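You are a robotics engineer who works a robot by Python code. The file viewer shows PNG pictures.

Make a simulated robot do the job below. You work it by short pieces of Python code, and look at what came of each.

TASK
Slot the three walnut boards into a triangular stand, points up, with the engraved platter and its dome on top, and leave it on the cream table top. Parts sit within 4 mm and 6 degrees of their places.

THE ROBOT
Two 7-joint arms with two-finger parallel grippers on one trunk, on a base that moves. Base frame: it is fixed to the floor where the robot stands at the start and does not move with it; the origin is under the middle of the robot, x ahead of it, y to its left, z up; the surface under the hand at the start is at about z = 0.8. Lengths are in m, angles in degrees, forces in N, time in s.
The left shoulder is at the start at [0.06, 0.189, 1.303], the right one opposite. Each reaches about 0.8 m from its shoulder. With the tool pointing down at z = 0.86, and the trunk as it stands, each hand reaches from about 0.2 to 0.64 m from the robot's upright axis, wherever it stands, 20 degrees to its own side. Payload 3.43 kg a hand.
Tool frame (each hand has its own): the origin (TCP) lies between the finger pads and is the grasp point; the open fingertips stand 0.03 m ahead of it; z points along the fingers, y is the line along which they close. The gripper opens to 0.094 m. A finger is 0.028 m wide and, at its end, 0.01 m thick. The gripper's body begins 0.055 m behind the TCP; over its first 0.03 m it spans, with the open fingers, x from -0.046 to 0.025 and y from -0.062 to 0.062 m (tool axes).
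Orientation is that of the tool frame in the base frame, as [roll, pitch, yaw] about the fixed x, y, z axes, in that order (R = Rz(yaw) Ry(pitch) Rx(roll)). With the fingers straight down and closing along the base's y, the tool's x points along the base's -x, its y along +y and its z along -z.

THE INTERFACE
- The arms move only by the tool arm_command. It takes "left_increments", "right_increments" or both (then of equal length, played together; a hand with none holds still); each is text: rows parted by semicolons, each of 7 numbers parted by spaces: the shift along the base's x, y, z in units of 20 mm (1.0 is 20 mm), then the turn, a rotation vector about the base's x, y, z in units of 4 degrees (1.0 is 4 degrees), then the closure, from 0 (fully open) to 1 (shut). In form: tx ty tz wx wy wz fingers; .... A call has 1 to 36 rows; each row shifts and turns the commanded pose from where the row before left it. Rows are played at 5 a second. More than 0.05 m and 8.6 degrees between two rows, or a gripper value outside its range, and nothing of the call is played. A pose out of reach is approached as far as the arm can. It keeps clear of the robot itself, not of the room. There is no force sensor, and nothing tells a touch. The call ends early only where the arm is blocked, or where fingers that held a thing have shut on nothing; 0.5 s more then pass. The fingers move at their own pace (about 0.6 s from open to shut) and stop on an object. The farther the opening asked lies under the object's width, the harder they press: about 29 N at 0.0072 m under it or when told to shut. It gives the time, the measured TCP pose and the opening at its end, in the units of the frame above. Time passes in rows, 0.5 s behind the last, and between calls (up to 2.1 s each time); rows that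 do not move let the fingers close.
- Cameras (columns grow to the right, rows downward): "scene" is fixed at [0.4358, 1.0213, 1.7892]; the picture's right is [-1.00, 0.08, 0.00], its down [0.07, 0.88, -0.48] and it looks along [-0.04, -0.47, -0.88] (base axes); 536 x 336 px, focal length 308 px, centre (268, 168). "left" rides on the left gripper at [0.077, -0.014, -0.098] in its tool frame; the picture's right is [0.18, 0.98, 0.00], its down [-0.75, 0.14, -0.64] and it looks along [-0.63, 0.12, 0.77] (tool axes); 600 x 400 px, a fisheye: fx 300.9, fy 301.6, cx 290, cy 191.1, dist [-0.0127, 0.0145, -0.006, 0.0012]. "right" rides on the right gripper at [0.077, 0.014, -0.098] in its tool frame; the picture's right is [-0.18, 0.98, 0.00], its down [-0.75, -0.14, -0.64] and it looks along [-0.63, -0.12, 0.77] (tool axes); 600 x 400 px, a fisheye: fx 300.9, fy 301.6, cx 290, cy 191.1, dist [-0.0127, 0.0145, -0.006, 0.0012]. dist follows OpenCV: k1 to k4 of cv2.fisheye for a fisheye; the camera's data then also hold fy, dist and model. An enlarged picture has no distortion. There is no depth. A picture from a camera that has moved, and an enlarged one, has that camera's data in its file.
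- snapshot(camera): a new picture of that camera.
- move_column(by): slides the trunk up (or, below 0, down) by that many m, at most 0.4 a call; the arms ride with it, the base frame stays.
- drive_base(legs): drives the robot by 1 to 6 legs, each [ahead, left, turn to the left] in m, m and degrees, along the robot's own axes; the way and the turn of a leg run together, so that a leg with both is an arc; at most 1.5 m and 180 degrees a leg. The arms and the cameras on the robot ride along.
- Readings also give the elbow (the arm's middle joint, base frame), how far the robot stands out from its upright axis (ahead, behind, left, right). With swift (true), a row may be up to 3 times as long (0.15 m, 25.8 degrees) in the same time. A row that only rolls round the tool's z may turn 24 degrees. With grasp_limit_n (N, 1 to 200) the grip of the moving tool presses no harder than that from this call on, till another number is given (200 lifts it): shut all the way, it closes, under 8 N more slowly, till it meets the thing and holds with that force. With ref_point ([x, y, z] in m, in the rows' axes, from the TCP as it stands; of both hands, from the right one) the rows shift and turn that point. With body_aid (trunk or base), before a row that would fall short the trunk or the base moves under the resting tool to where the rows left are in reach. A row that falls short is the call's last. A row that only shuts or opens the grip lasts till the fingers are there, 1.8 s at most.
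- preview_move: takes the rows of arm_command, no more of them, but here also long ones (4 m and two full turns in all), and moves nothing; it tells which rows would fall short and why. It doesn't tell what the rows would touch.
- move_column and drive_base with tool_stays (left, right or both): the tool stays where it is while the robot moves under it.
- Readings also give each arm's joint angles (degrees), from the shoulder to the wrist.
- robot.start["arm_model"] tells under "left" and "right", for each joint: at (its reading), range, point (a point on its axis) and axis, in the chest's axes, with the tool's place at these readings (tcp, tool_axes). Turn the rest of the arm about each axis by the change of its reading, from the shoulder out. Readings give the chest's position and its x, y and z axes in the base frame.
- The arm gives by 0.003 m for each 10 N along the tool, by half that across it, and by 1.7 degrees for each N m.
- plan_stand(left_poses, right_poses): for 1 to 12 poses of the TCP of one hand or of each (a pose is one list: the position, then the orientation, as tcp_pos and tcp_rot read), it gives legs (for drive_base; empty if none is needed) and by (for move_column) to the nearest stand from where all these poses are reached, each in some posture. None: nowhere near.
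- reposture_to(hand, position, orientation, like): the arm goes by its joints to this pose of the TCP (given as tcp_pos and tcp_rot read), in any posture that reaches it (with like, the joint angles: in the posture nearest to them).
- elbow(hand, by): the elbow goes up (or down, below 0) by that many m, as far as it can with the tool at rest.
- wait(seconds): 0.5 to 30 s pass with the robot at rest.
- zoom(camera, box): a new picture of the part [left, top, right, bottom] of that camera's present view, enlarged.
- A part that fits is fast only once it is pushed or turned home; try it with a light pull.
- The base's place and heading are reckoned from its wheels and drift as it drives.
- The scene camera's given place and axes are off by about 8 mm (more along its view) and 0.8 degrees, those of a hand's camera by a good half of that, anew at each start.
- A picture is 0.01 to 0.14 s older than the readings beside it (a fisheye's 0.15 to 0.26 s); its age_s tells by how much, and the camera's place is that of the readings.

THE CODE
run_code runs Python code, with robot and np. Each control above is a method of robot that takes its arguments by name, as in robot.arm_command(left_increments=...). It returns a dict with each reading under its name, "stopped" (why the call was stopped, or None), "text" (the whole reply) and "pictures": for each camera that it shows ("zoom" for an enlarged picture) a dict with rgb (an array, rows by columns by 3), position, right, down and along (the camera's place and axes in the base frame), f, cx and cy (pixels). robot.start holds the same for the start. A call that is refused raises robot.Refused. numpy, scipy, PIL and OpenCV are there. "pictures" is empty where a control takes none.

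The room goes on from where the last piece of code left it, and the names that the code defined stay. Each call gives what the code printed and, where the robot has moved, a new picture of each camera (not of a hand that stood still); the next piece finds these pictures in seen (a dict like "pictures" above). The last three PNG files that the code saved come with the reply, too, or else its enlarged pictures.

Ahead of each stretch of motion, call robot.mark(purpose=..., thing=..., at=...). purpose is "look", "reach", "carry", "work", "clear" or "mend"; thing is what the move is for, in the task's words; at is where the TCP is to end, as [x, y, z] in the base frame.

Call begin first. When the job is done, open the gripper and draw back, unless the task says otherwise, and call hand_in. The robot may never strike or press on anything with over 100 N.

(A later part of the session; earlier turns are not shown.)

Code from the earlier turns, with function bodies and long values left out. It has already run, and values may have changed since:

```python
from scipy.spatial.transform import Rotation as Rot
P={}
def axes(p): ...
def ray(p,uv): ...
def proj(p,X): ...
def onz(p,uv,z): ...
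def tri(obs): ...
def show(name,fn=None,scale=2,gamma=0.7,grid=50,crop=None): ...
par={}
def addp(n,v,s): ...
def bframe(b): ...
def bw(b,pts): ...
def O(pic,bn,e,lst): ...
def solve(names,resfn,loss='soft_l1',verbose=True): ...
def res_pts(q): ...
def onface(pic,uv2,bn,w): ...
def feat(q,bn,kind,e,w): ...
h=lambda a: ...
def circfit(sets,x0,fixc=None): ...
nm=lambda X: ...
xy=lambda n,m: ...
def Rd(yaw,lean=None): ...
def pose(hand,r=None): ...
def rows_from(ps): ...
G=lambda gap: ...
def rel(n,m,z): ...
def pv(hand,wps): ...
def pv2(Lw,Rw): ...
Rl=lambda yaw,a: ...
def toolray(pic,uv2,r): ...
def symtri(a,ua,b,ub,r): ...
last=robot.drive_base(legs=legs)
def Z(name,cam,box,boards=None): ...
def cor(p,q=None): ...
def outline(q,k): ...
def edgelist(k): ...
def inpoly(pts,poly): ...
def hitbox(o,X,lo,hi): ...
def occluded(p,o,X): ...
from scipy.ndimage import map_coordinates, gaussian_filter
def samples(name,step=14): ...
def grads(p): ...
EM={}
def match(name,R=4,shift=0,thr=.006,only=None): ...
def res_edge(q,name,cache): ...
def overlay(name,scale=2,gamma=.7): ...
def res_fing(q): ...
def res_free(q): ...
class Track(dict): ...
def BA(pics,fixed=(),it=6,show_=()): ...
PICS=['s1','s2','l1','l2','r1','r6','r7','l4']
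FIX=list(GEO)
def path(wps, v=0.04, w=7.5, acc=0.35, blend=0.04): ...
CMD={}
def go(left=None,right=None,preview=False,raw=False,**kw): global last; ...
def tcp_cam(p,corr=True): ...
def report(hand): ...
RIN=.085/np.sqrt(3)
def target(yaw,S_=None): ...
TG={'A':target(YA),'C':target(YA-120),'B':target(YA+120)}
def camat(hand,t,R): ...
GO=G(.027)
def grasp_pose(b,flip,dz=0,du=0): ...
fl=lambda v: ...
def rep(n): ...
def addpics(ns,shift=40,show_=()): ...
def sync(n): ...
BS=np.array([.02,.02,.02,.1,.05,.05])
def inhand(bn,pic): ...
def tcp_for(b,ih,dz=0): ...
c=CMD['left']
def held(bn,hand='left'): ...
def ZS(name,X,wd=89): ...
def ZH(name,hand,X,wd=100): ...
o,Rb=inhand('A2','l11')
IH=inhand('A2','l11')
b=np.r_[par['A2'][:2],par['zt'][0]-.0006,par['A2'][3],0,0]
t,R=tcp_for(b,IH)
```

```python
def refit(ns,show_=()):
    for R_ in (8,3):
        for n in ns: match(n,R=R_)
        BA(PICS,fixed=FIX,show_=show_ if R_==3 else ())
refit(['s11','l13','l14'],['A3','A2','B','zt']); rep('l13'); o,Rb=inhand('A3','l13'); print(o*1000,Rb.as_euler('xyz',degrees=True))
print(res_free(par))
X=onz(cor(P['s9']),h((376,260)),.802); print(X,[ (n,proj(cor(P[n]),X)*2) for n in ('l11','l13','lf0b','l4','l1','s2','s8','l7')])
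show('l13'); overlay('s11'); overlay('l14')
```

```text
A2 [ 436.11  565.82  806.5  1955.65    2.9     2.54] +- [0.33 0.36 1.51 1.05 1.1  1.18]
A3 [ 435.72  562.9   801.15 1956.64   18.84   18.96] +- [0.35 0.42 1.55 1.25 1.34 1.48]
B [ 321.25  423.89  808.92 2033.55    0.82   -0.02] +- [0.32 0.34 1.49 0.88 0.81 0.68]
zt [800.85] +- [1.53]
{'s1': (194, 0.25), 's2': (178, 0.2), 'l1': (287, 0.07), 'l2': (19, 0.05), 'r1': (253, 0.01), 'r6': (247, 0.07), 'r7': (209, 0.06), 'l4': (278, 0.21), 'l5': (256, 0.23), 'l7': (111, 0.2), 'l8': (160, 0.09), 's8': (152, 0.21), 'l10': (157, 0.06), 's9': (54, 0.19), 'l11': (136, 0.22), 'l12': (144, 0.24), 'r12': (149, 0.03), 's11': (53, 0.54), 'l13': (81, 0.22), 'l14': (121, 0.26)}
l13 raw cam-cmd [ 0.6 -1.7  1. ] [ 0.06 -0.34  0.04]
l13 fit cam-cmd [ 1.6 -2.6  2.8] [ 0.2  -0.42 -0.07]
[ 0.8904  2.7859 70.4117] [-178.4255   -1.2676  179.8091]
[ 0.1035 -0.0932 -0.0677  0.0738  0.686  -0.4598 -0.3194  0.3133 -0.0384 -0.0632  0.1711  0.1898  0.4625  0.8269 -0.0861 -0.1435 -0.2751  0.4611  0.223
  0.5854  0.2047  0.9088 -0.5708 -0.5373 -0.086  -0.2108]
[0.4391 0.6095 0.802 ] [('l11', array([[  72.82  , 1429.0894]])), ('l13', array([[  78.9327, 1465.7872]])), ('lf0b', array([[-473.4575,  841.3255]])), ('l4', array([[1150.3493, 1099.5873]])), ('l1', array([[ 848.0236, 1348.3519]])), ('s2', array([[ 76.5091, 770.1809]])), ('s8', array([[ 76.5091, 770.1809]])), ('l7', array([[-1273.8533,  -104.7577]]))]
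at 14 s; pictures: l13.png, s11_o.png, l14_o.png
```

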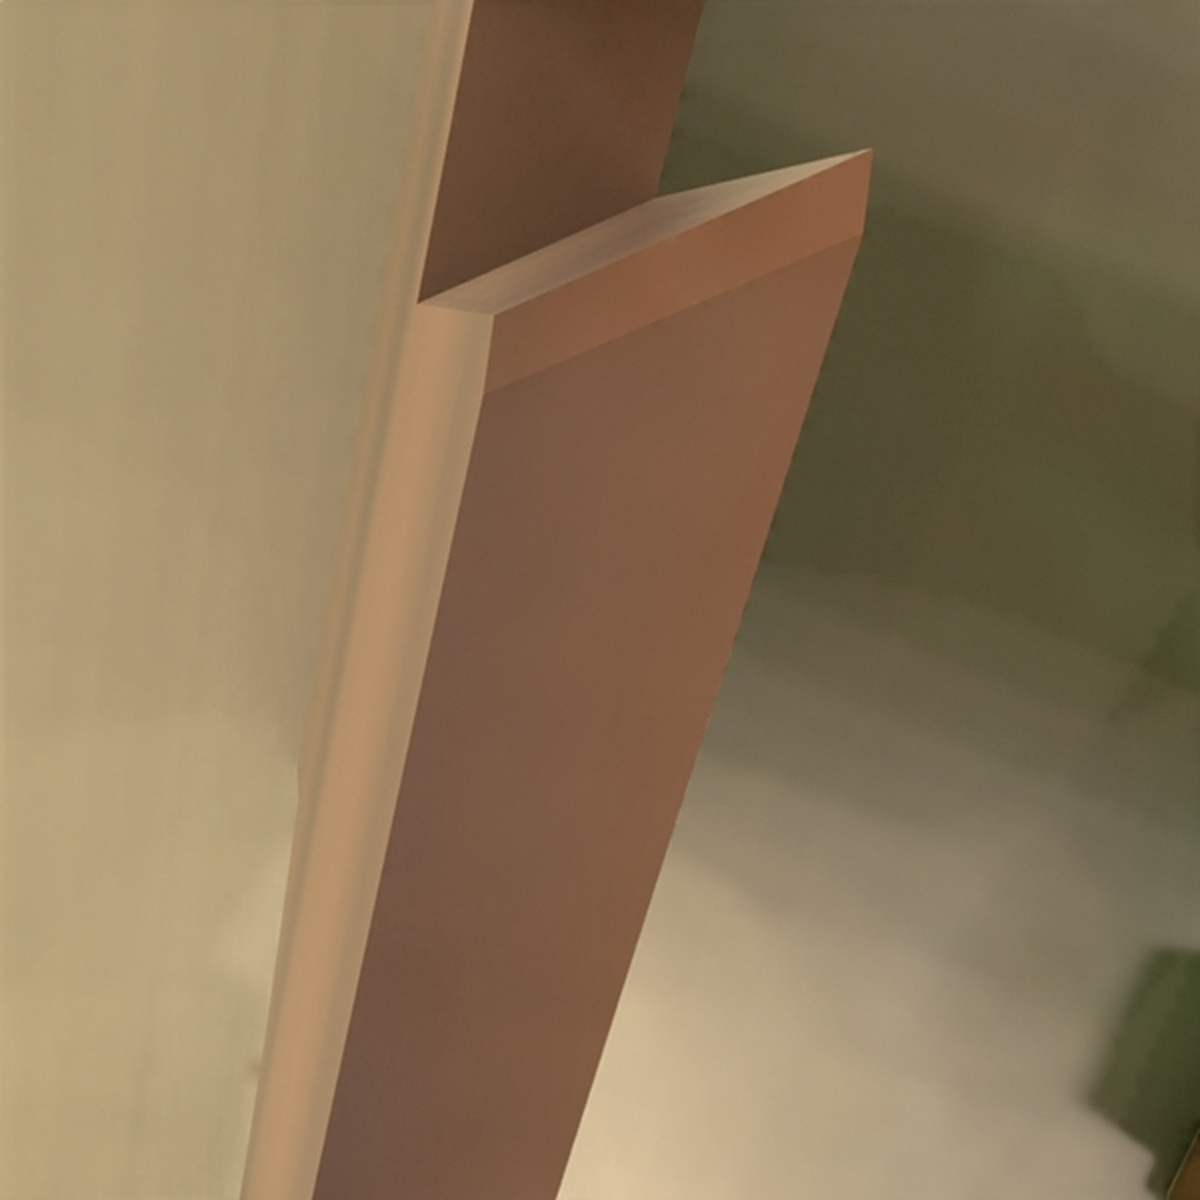

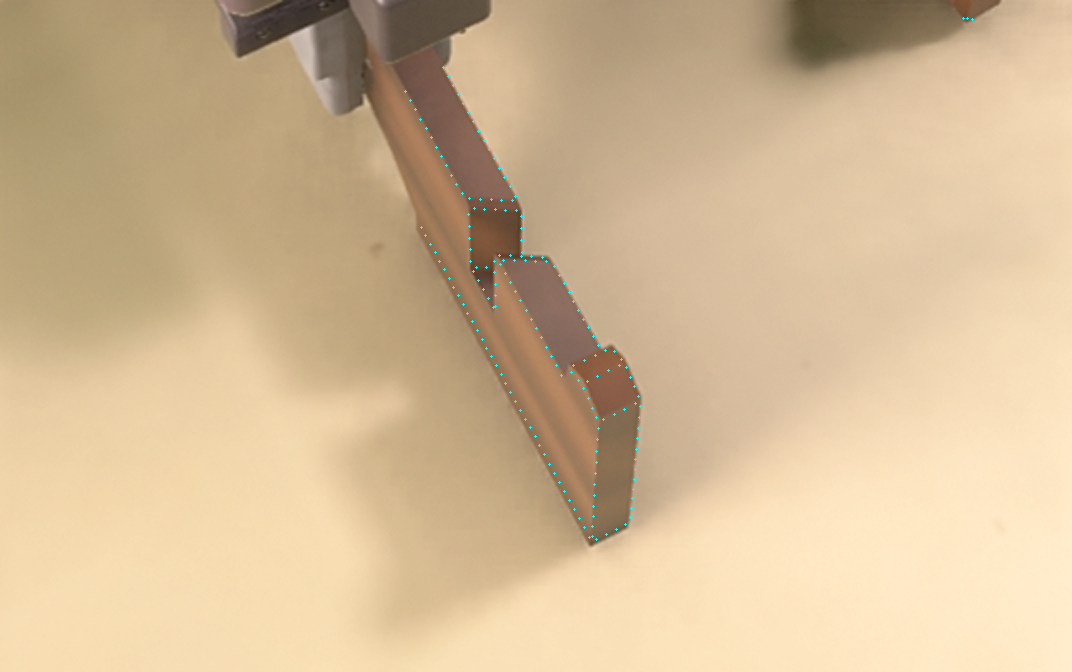

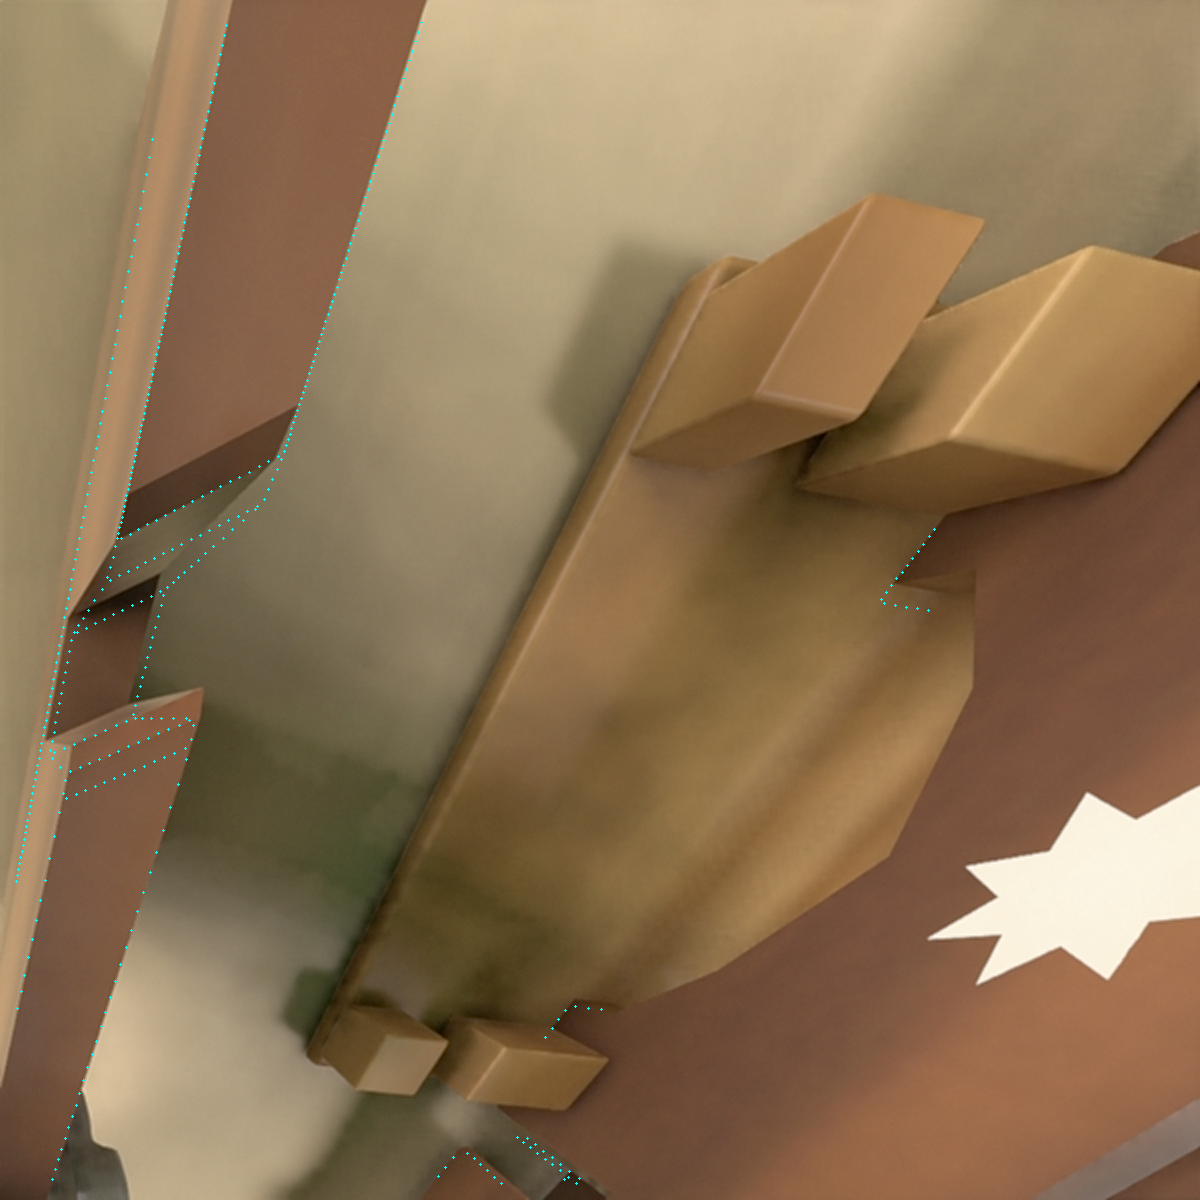

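```python
def held(bn,pic):
    t,R=tcp_cam(P[pic]); Rb=(R*IH[1]); yaw=Rb.as_euler('xyz')[2]; rv=(Rot.from_euler('z',-yaw)*Rb).as_rotvec()
    addp(bn,np.r_[t+R.apply(IH[0]),yaw,rv[:2]],BS)
def match(name,R=4,shift=0,thr=.006,noshift=()):
    p=P[name]; S,U=samples(name); gx,gy=grads(p); Hh,W=gx.shape[:2]
    T=S[:,7:9]; N=np.c_[-T[:,1],T[:,0]]; U0=U.copy(); use=np.ones(len(S),bool)
    if shift:
        for bi,bn in enumerate(p['boards']):
            m=S[:,0]==bi
            if m.sum()<15: use[m]=False; continue
            if bn in noshift and p['cam']=='left': continue
            dd=np.arange(-shift,shift+1); DX,DY=[a.ravel() for a in np.meshgrid(dd,dd)]
            x=np.clip((U[m,0][None]+DX[:,None]).astype(int),0,W-1); y=np.clip((U[m,1][None]+DY[:,None]).astype(int),0,Hh-1)
            sc_=np.minimum(np.linalg.norm(gx[y,x]*N[m,:1]+gy[y,x]*N[m,1:],axis=-1),.03).sum(1)*(1-.15*(DX**2+DY**2)/shift**2); k=sc_.argmax()
            U[m]+=[DX[k],DY[k]]; print(name,bn,'shift',DX[k],DY[k],end=' | ')
    ds=np.arange(-R,R+.01,.25); ts=np.arange(-3,3.1,1.5)
    Q=U[:,None,None]+N[:,None,None]*ds[None,:,None,None]+T[:,None,None]*ts[None,None,:,None]-.5
    g=np.stack([(map_coordinates(gx[...,c],[Q[...,1],Q[...,0]],order=3,mode='nearest')*N[:,0,None,None]+map_coordinates(gy[...,c],[Q[...,1],Q[...,0]],order=3,mode='nearest')*N[:,1,None,None]).mean(2) for c in range(3)],-1)
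    g=np.linalg.norm(g,axis=-1); k=g.argmax(1); ok=use&(k>0)&(k<len(ds)-1)&(g.max(1)>thr)
    Dd=U0[None]-U0[:,None]; near=(abs((Dd*N[:,None]).sum(-1))<4.5)&(abs((Dd*T[:,None]).sum(-1))<9)&(S[:,9][None]!=S[:,9][:,None])&(abs(T@T.T)>.9)
    ok&=~near.any(1)
    EM[name]=(S[ok],(U+N*ds[k][:,None])[ok],N[ok])
def addpics(ns,shift=20,show_=(),noshift=()):
    for n in ns: match(n,R=6,shift=shift,noshift=noshift)
    print(); PICS.extend(n for n in ns if n not in PICS)
    BA(PICS,fixed=FIX)
    for n in ns: match(n,R=4)
    BA(PICS,fixed=FIX,it=3)
    for n in ns: match(n,R=3)
    BA(PICS,fixed=FIX)
    for n in show_: print(n,np.round(par[n]*1000,2))
    print({n:(len(EM[n][0]),len(samples(n)[0]),round(float(np.median(abs(res_edge(par,n,{}))))*.7,2)) for n in ns})
par['pose_13.8left'][:]=0; held('A3','l13')
Z('l15','left',[450,120,600,330])
addpics(['s11','l13','l14','l15'],show_=['A2','A3','zt'],noshift=['A3']); rep('l13'); o,Rb=inhand('A3','l13'); print(o*1000,Rb.as_euler('xyz',degrees=True))
Z('l16','left',[70,150,180,260]); ZS('s12',[.6,.68,.8]); show('l16'); show('s12'); overlay('l15')
```

```text
s11 A3 shift 1 3 | l14 B shift 0 -3 | l15 B shift 1 -3 | l15 C shift 1 -3 | 
A2 [ 436.46  565.55  806.69 1955.19    2.38    2.01]
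A3 [ 437.09  565.2   801.89 1955.48   -2.48    0.04]
zt [800.78]
{'s11': (51, 54, 0.24), 'l13': (134, 138, 0.24), 'l14': (142, 155, 0.25), 'l15': (60, 71, 0.22)}
l13 raw cam-cmd [ 0.6 -1.7  1. ] [ 0.06 -0.34  0.04]
l13 fit cam-cmd [ 0.5 -0.6  1.6] [ 0.04 -0.17  0.03]
[ 1.4496  0.0385 68.5371] [-179.9365   -0.1234  179.9933]
at 14 s; pictures: l16.png, s12.png, l15_o.png
```

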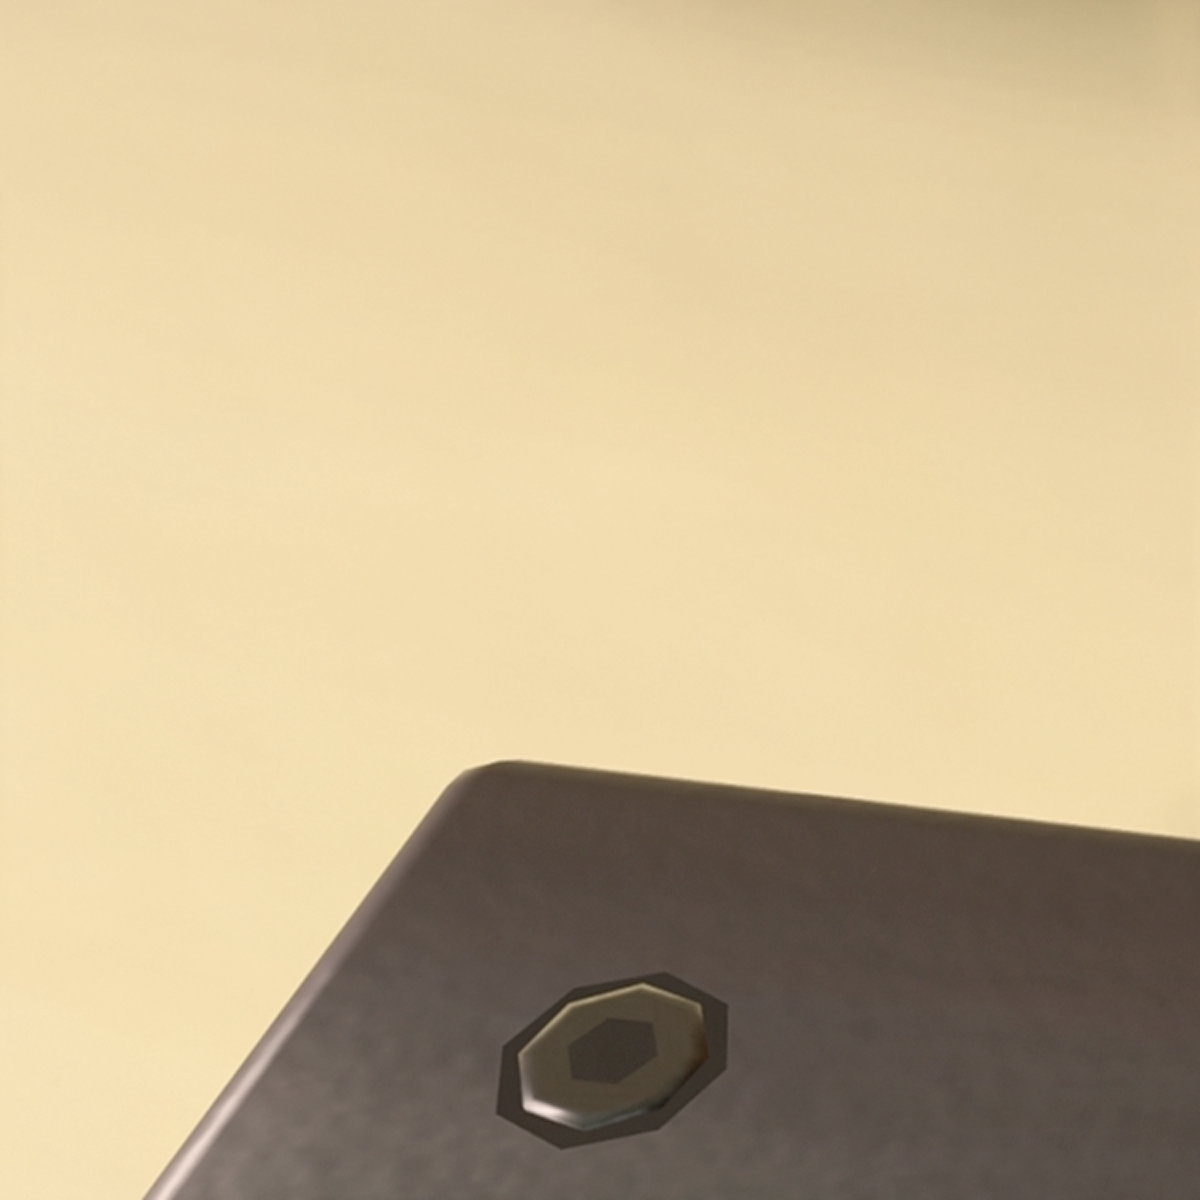

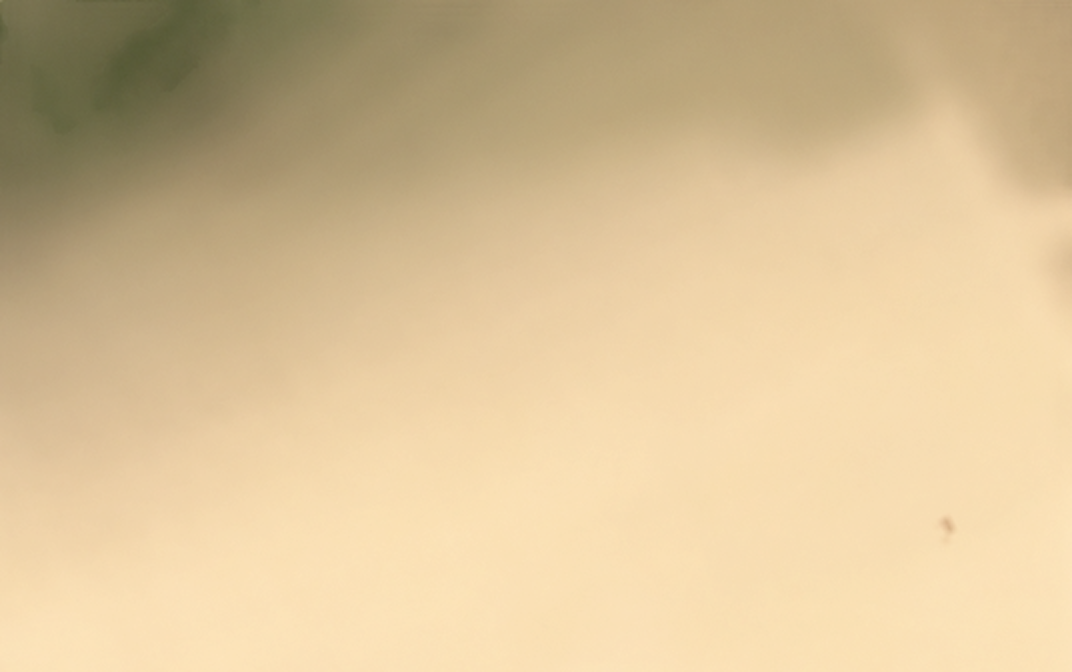

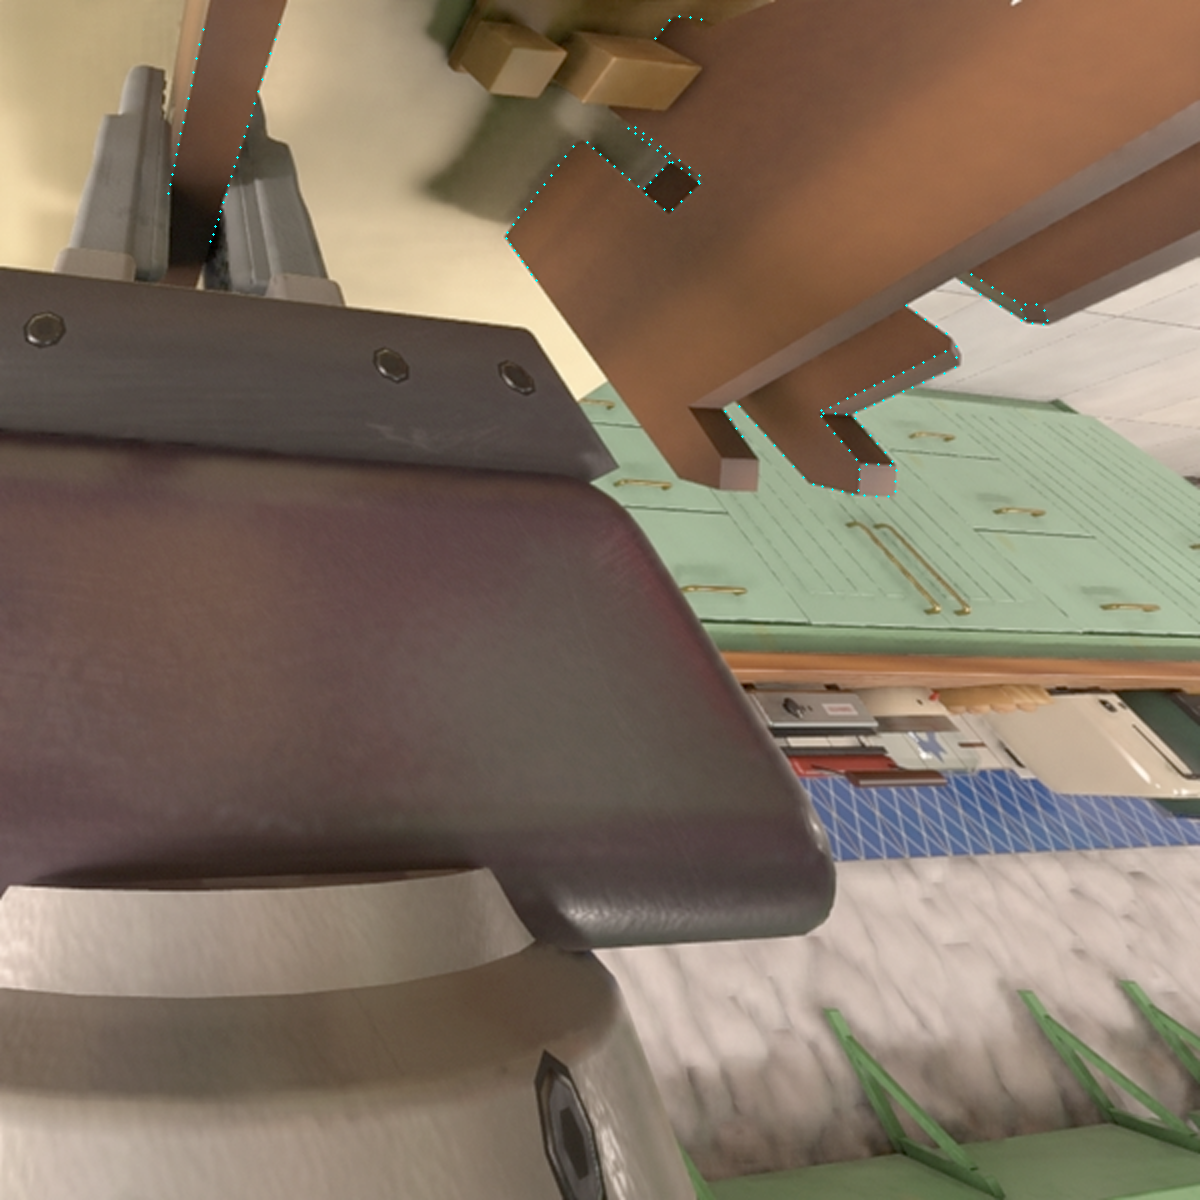

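```python
sync('l13'); t,R,_=CMD['left']; t=t-[0,0,.0007]
robot.mark(purpose='clear',thing='walnut board with both slots up',at=fl(t+[0,0,.09]))
go(left=[(t,R,G(.012)),(t,R,G(.019)),(t,R,GO)],raw=True)
g,Rg=grasp_pose(par['C'],True)
robot.mark(purpose='reach',thing='walnut board with one slot up and one down',at=fl(g))
if last['left_finger_gap']>.024:
    go(left=[(t+[0,0,.095],R,GO,.6,.03),(g+[0,0,.08],Rg,GO)])
addp('A4',np.r_[par['A3'][:4],0,0],np.array([.02,.02,.02,.1,.001,.001])); BOARDS=['A4','B','C']
ZS('s13',bw(par['A4'],[.08,0,.05])); ZS('s14',bw(par['A4'],[-.08,0,.05])); Z('l17','left',[160,0,380,220]); Z('l18','left',[10,40,170,200]); ZH('r13','right',bw(par['A4'],[0,0,.05]),120)
addpics(['s13','s14','l17','l18','r13'],show_=['A4','C','zt']); rep('l17')
overlay('s14');overlay('l17');overlay('l18')
```

```text
rows 3 stopped None clock 15.1
left [0.4357 0.5669 0.8684] gap 0.0269 read-cmd [-0.7  0.6 -1.3] [-0.06  0.09  0.07] [-1.6, 56.0, 48.7, 54.8, -0.4, 20.3, 92.5]
rows 12 stopped None clock 18.1
left [0.2804 0.4036 0.9587] gap 0.0269 read-cmd [-0.8 -0.1 -0.3] [ 0.04 -0.09 -0.18] [-27.8, 5.3, 81.3, 90.0, -1.0, 3.2, 123.5]
s13 A4 shift 1 1 | s14 A4 shift 0 -1 | l17 B shift -1 -1 | l17 C shift 0 1 | l18 A4 shift 2 -2 | r13 A4 shift 1 -1 | r13 B shift 3 -3 | r13 C shift 2 -3 | 
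A4 [ 436.74  564.91  800.85 1955.75   -0.05    0.2 ]
C [ 281.22  403.63  808.93 2033.34    0.37   -0.39]
zt [800.75]
{'s13': (72, 76, 0.05), 's14': (74, 81, 0.23), 'l17': (164, 204, 0.19), 'l18': (133, 140, 0.04), 'r13': (167, 243, 0.02)}
l17 raw cam-cmd [-0.  -0.9 -0.2] [-0.03 -0.15 -0.03]
l17 fit cam-cmd [-0.4 -0.2 -0.6] [-0.   -0.17 -0.19]
at 18 s; pictures: scene, left, s14_o.png, l17_o.png, l18_o.png
```

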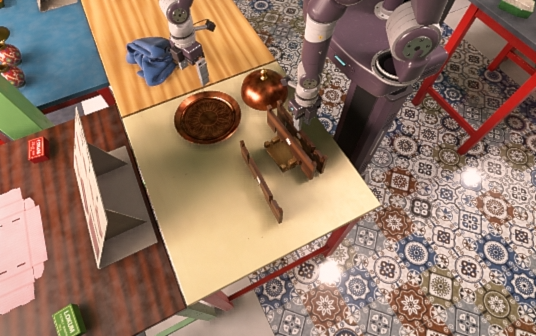

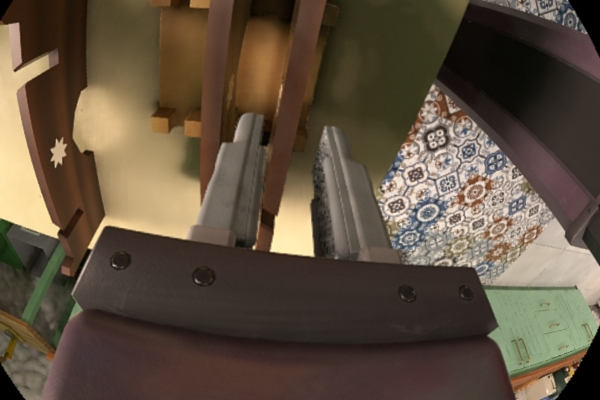

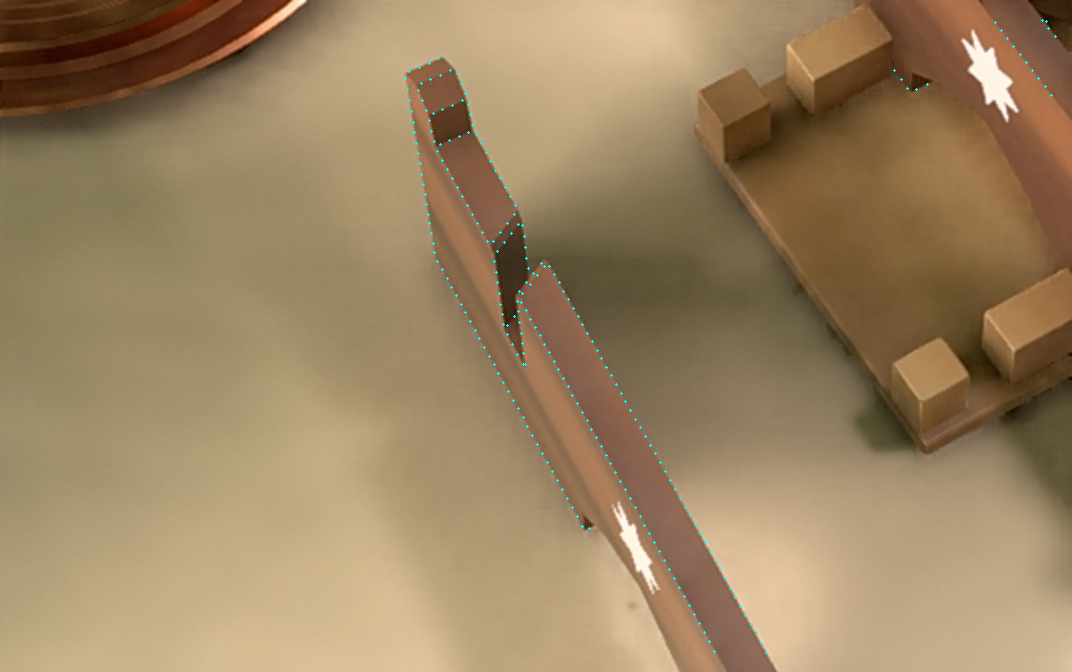

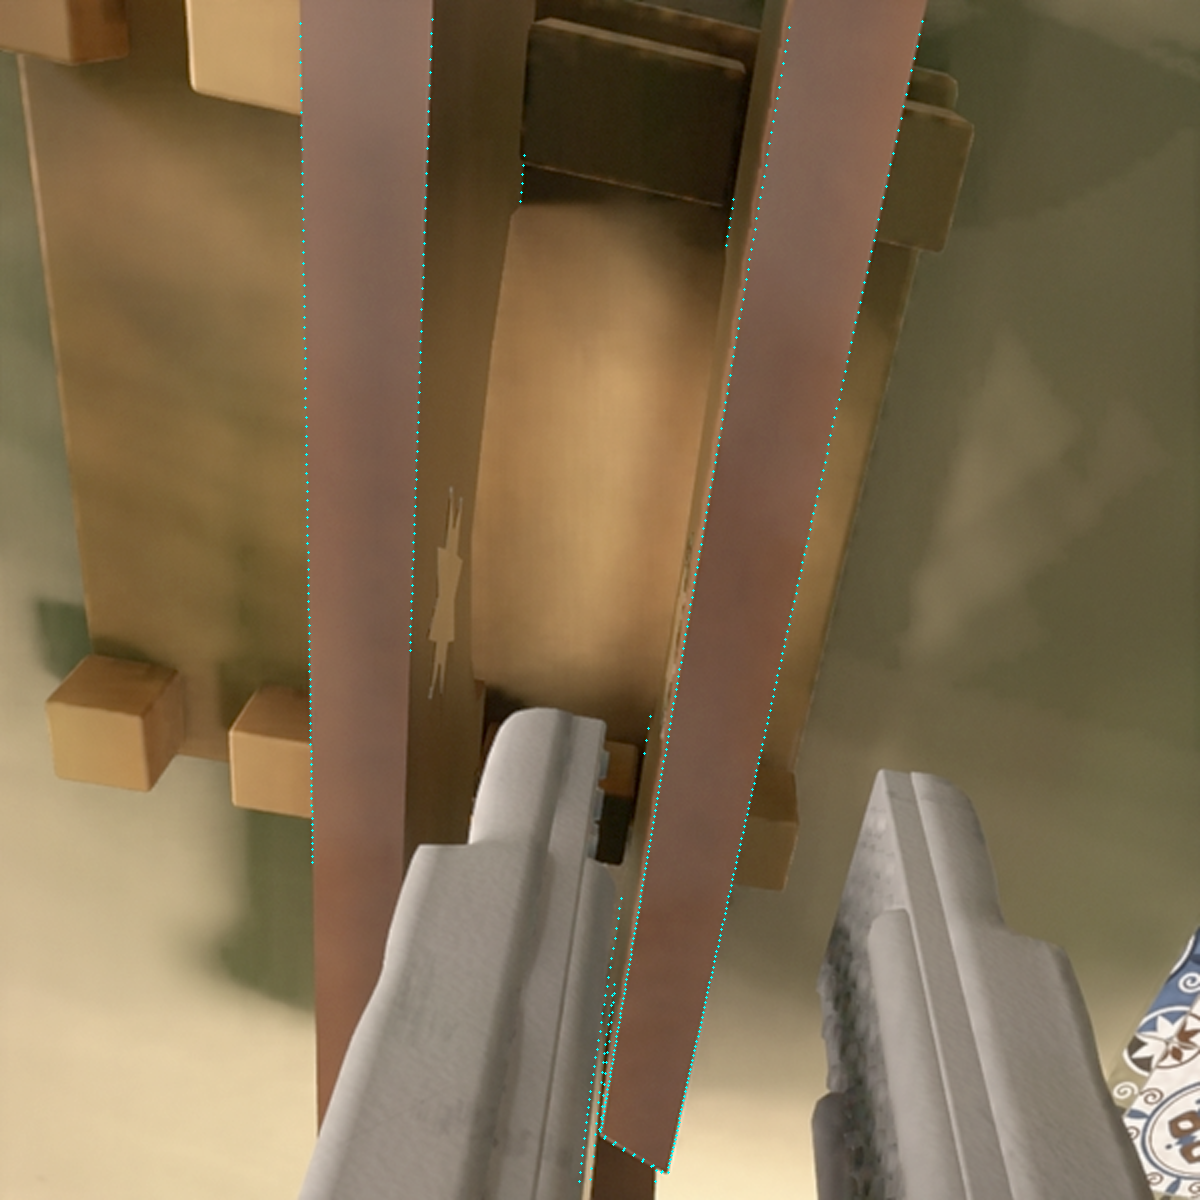

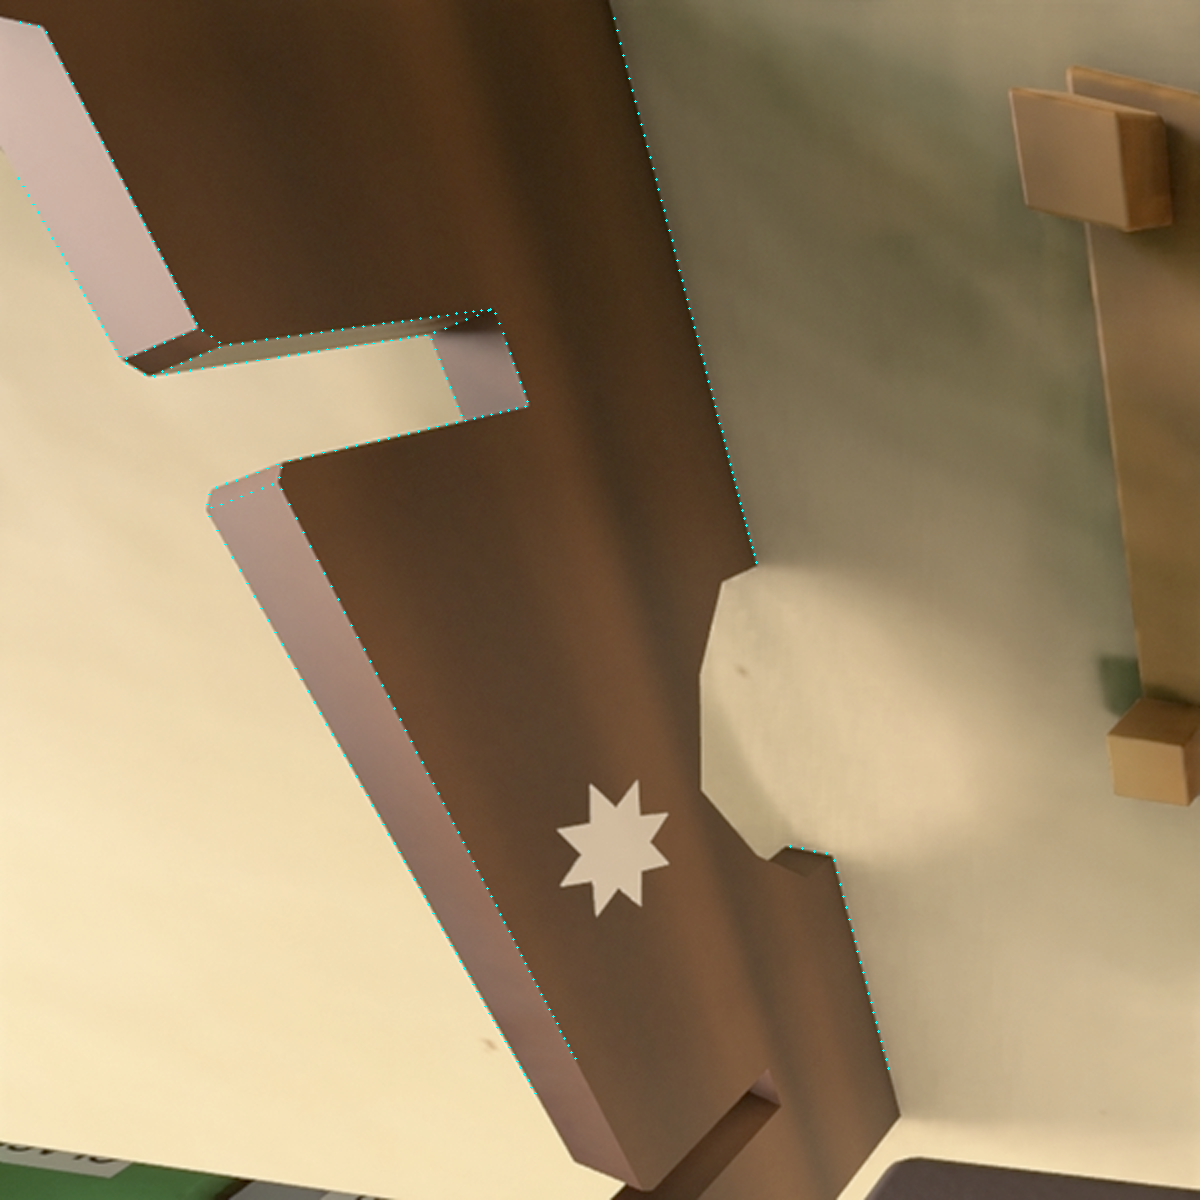

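```python
sync('l17')
g,Rg=grasp_pose(par['C'],True,dz=-.001)
go(left=path([CMD['left'],(g+[0,0,.055],Rg,GO,.6),(g,Rg,GO,.5)])[1:]+[(g,Rg,1.)],raw=True)
addp('C1',par['C'],BS); BOARDS=['A4','B','C1']
Z('l19','left',[130,0,380,220]); Z('l20','left',[245,0,425,60]); Z('s15','scene',[255,135,344,191]); ZH('r14','right',bw(par['C'],[-.1,0,.05]),120)
addpics(['l19','l20','s15','r14'],show_=['C','C1']); rep('l19')
IH=inhand('C1','l19'); print(IH[0]*1000,IH[1].as_euler('xyz',degrees=True))
overlay('l20');overlay('l19');overlay('s15')
```

```text
rows 7 stopped None clock 20.1
left [0.2797 0.4027 0.8783] gap 0.0162 read-cmd [-1.5 -0.9  0.4] [-0.04  0.31  0.1 ] [-27.7, 29.1, 78.1, 78.2, -0.1, -5.2, 122.8]
l19 B shift -7 -4 | l19 C1 shift -5 -7 | l20 C1 shift -8 -12 | s15 A4 shift 0 0 | s15 B shift 0 0 | s15 C1 shift 1 0 | r14 A4 shift 3 -2 | 
C [ 281.33  403.65  808.77 2033.4     0.28   -0.36]
C1 [ 281.15  403.42  808.47 2034.67   -1.21    0.07]
{'l19': (248, 252, 0.01), 'l20': (114, 116, 0.02), 's15': (129, 132, 0.23), 'r14': (61, 115, 0.08)}
l19 raw cam-cmd [ 1.5 -1.2 -1.2] [0.01 0.31 0.05]
l19 fit cam-cmd [ 0.  -0.7 -0.6] [-0.01  0.38  0.11]
[-0.2642 -0.5381 68.8647] [ 179.5861   -0.165  -179.9614]
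at 20 s; pictures: scene, left, l20_o.png, l19_o.png, s15_o.png
```

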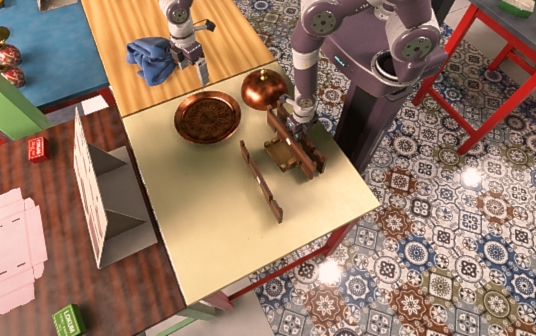

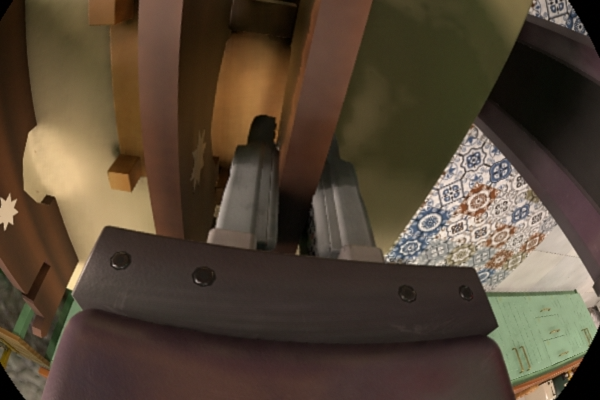

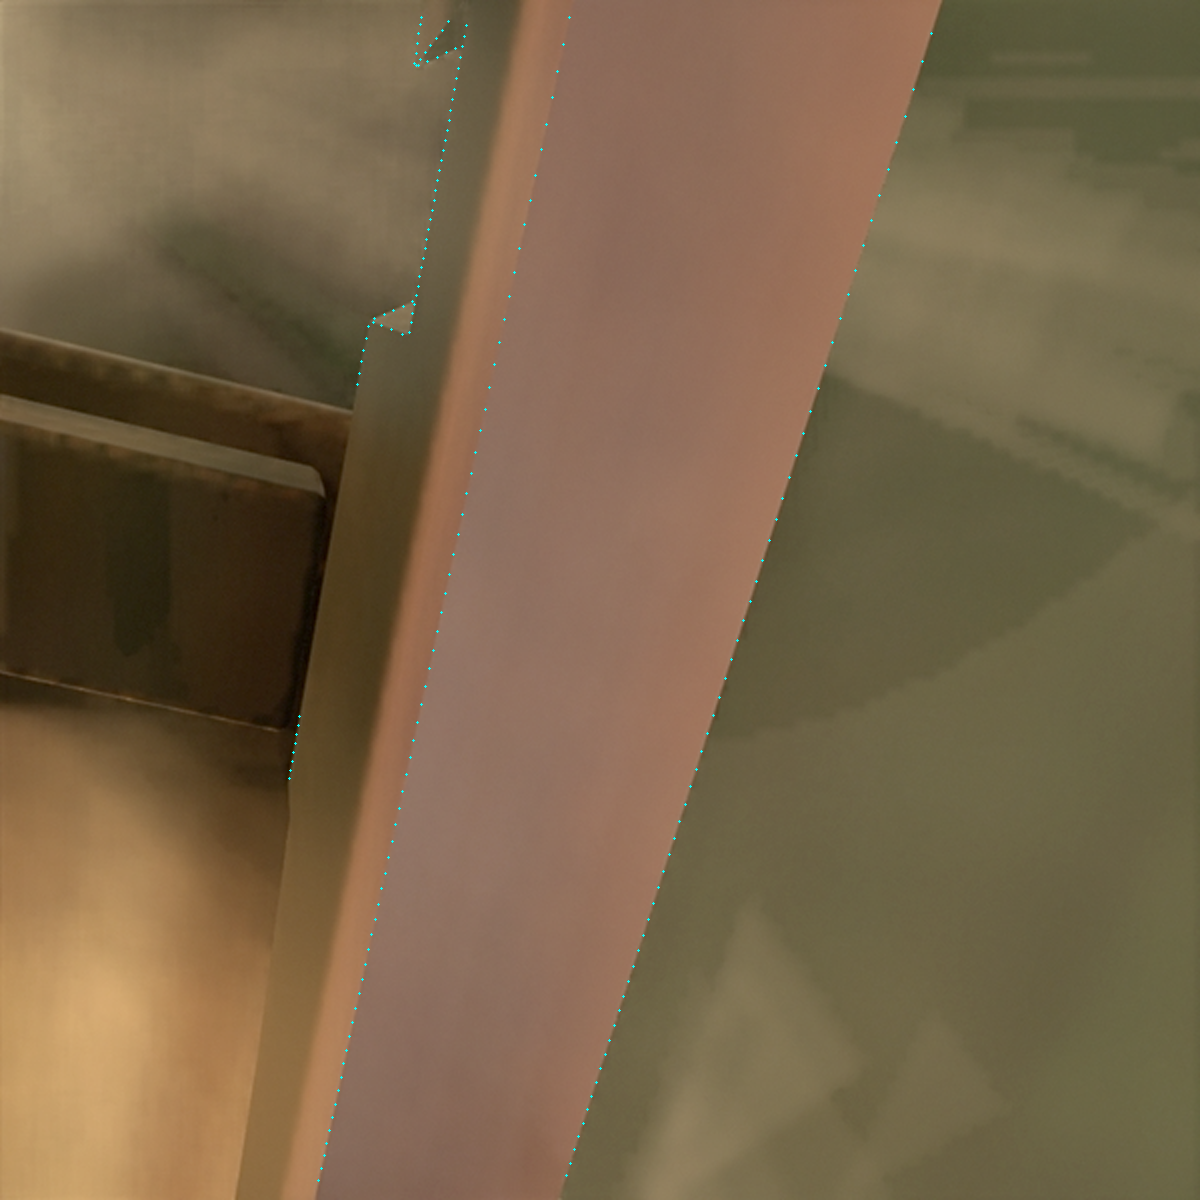

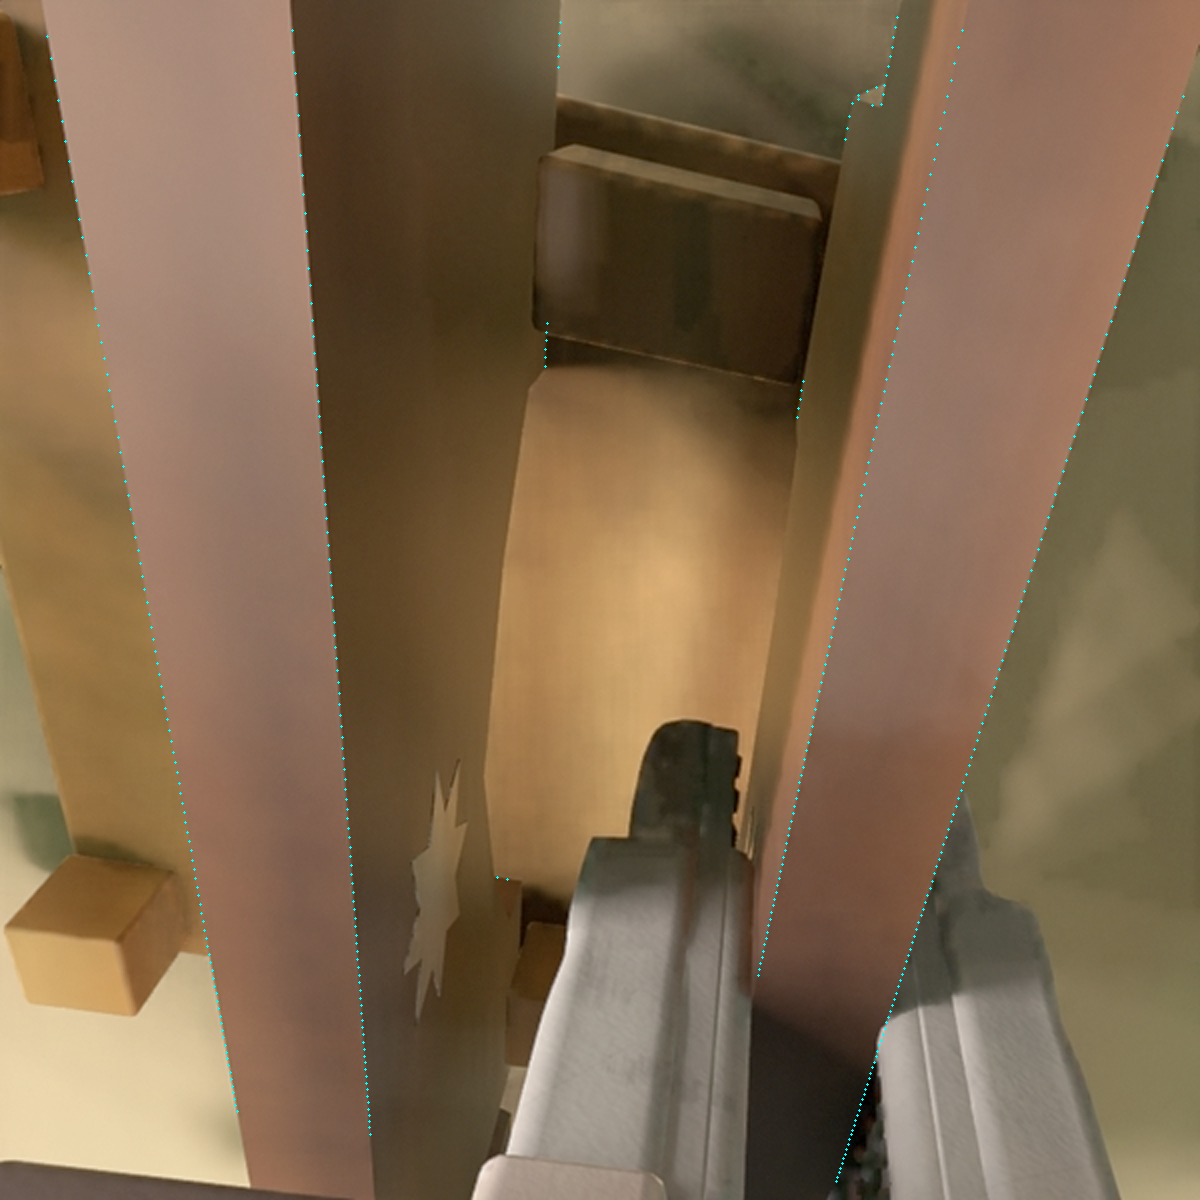

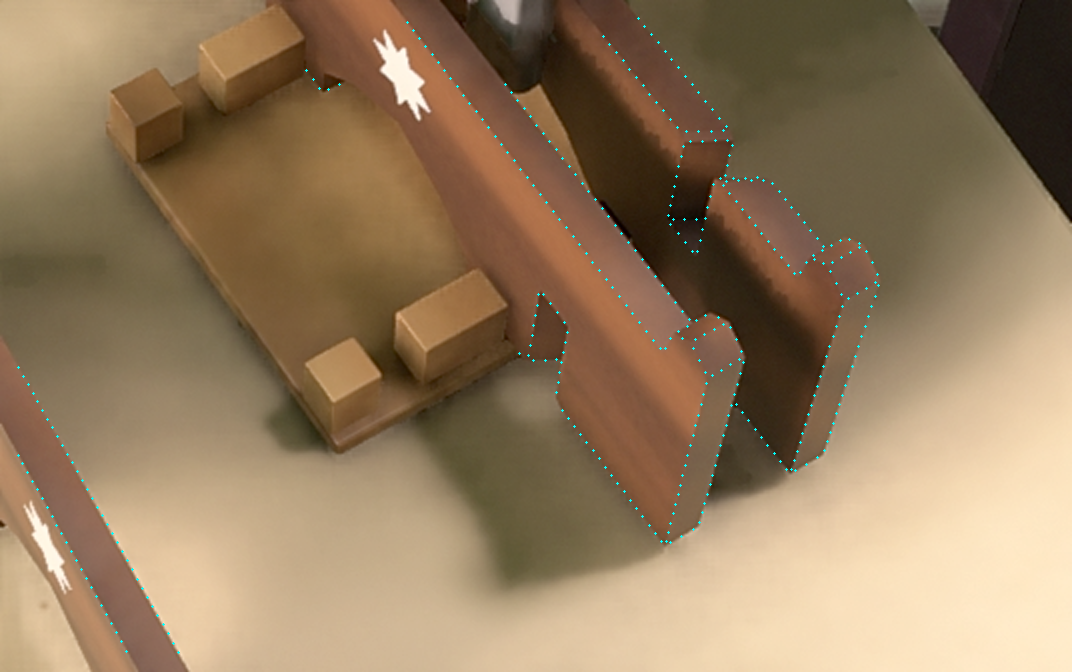

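```python
sync('l19')
e=IH[1].as_euler('xyz',degrees=True); IH=(IH[0]*[1,0,1],Rot.from_euler('xyz',[180,e[1],180],degrees=True))
def centre(b): return bw(np.r_[b[:4],0,0],[0,RIN,0])[0,:2]
TG['C']=target(np.degrees(par['A4'][3])-120,centre(par['A4']))
t,R=tcp_for(TG['C'],IH); c=CMD['left']
robot.mark(purpose='carry',thing='walnut board with one slot up and one down',at=fl(t))
ok=go(left=[(c[0]+[0,0,.148],Rg,1.,.7,.035),(t+[0,0,.15],R,1.,1,.03),(t+[0,0,.097],R,1.,.45)])
if ok:
    BOARDS=['A4','B','C2']
    Z('l21','left',[245,0,425,60]); held('C2','l21'); Z('l22','left',[40,0,240,120]); 
    ZS('s16',bw(par['A4'],[.085,0,.1])); ZS('s17',bw(par['C2'],[.085,0,.04])); ZH('r15','right',bw(par['C2'],[0,0,.0]),120)
    addpics(['l21','l22','s16','s17','r15'],show_=['A4','C2','cam_left'],noshift=['C2']); rep('l21'); print(TG['C']*1000)
    IH=inhand('C2','l21'); print(IH[0]*1000,IH[1].as_euler('xyz',degrees=True))
    overlay('l21');overlay('s16');overlay('r15')
```

```text
rows 26 stopped None clock 26.4
left [0.4908 0.6316 0.9666] gap 0.0162 read-cmd [ 2.2 -0.5  0.1] [-0.19  0.09 -0.06] [3.7, 51.3, 39.6, 50.0, 0.4, 39.0, -33.6]
l21 A4 shift -10 -12 | l22 A4 shift -11 -4 | s16 A4 shift 0 -1 | s16 B shift 0 0 | s16 C2 shift -3 2 | s17 C2 shift -2 2 | r15 A4 shift 1 2 | r15 C2 shift -3 6 | 
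A4 [ 436.68  564.75  800.64 1956.41    0.04    0.41]
C2 [ 491.16  632.01  898.22 -139.43   -2.82    1.82]
cam_left [-0.4   1.15  2.1   4.13  3.54  2.33]
{'l21': (169, 171, 0.02), 'l22': (94, 108, 0.25), 's16': (94, 102, 0.25), 's17': (46, 51, 0.26), 'r15': (97, 200, 0.04)}
l21 raw cam-cmd [ 1.2 -1.1  0.8] [-0.25  0.39 -0.1 ]
l21 fit cam-cmd [2.4 0.2 0.6] [-0.07  0.34 -0.09]
[ 489.0993  632.0014  800.5921 -138.5593    0.        0.    ]
[-0.3992 -0.1111 68.8744] [179.9531   0.0616 179.9569]
at 26 s; pictures: scene, left, l21_o.png, s16_o.png, r15_o.png
```

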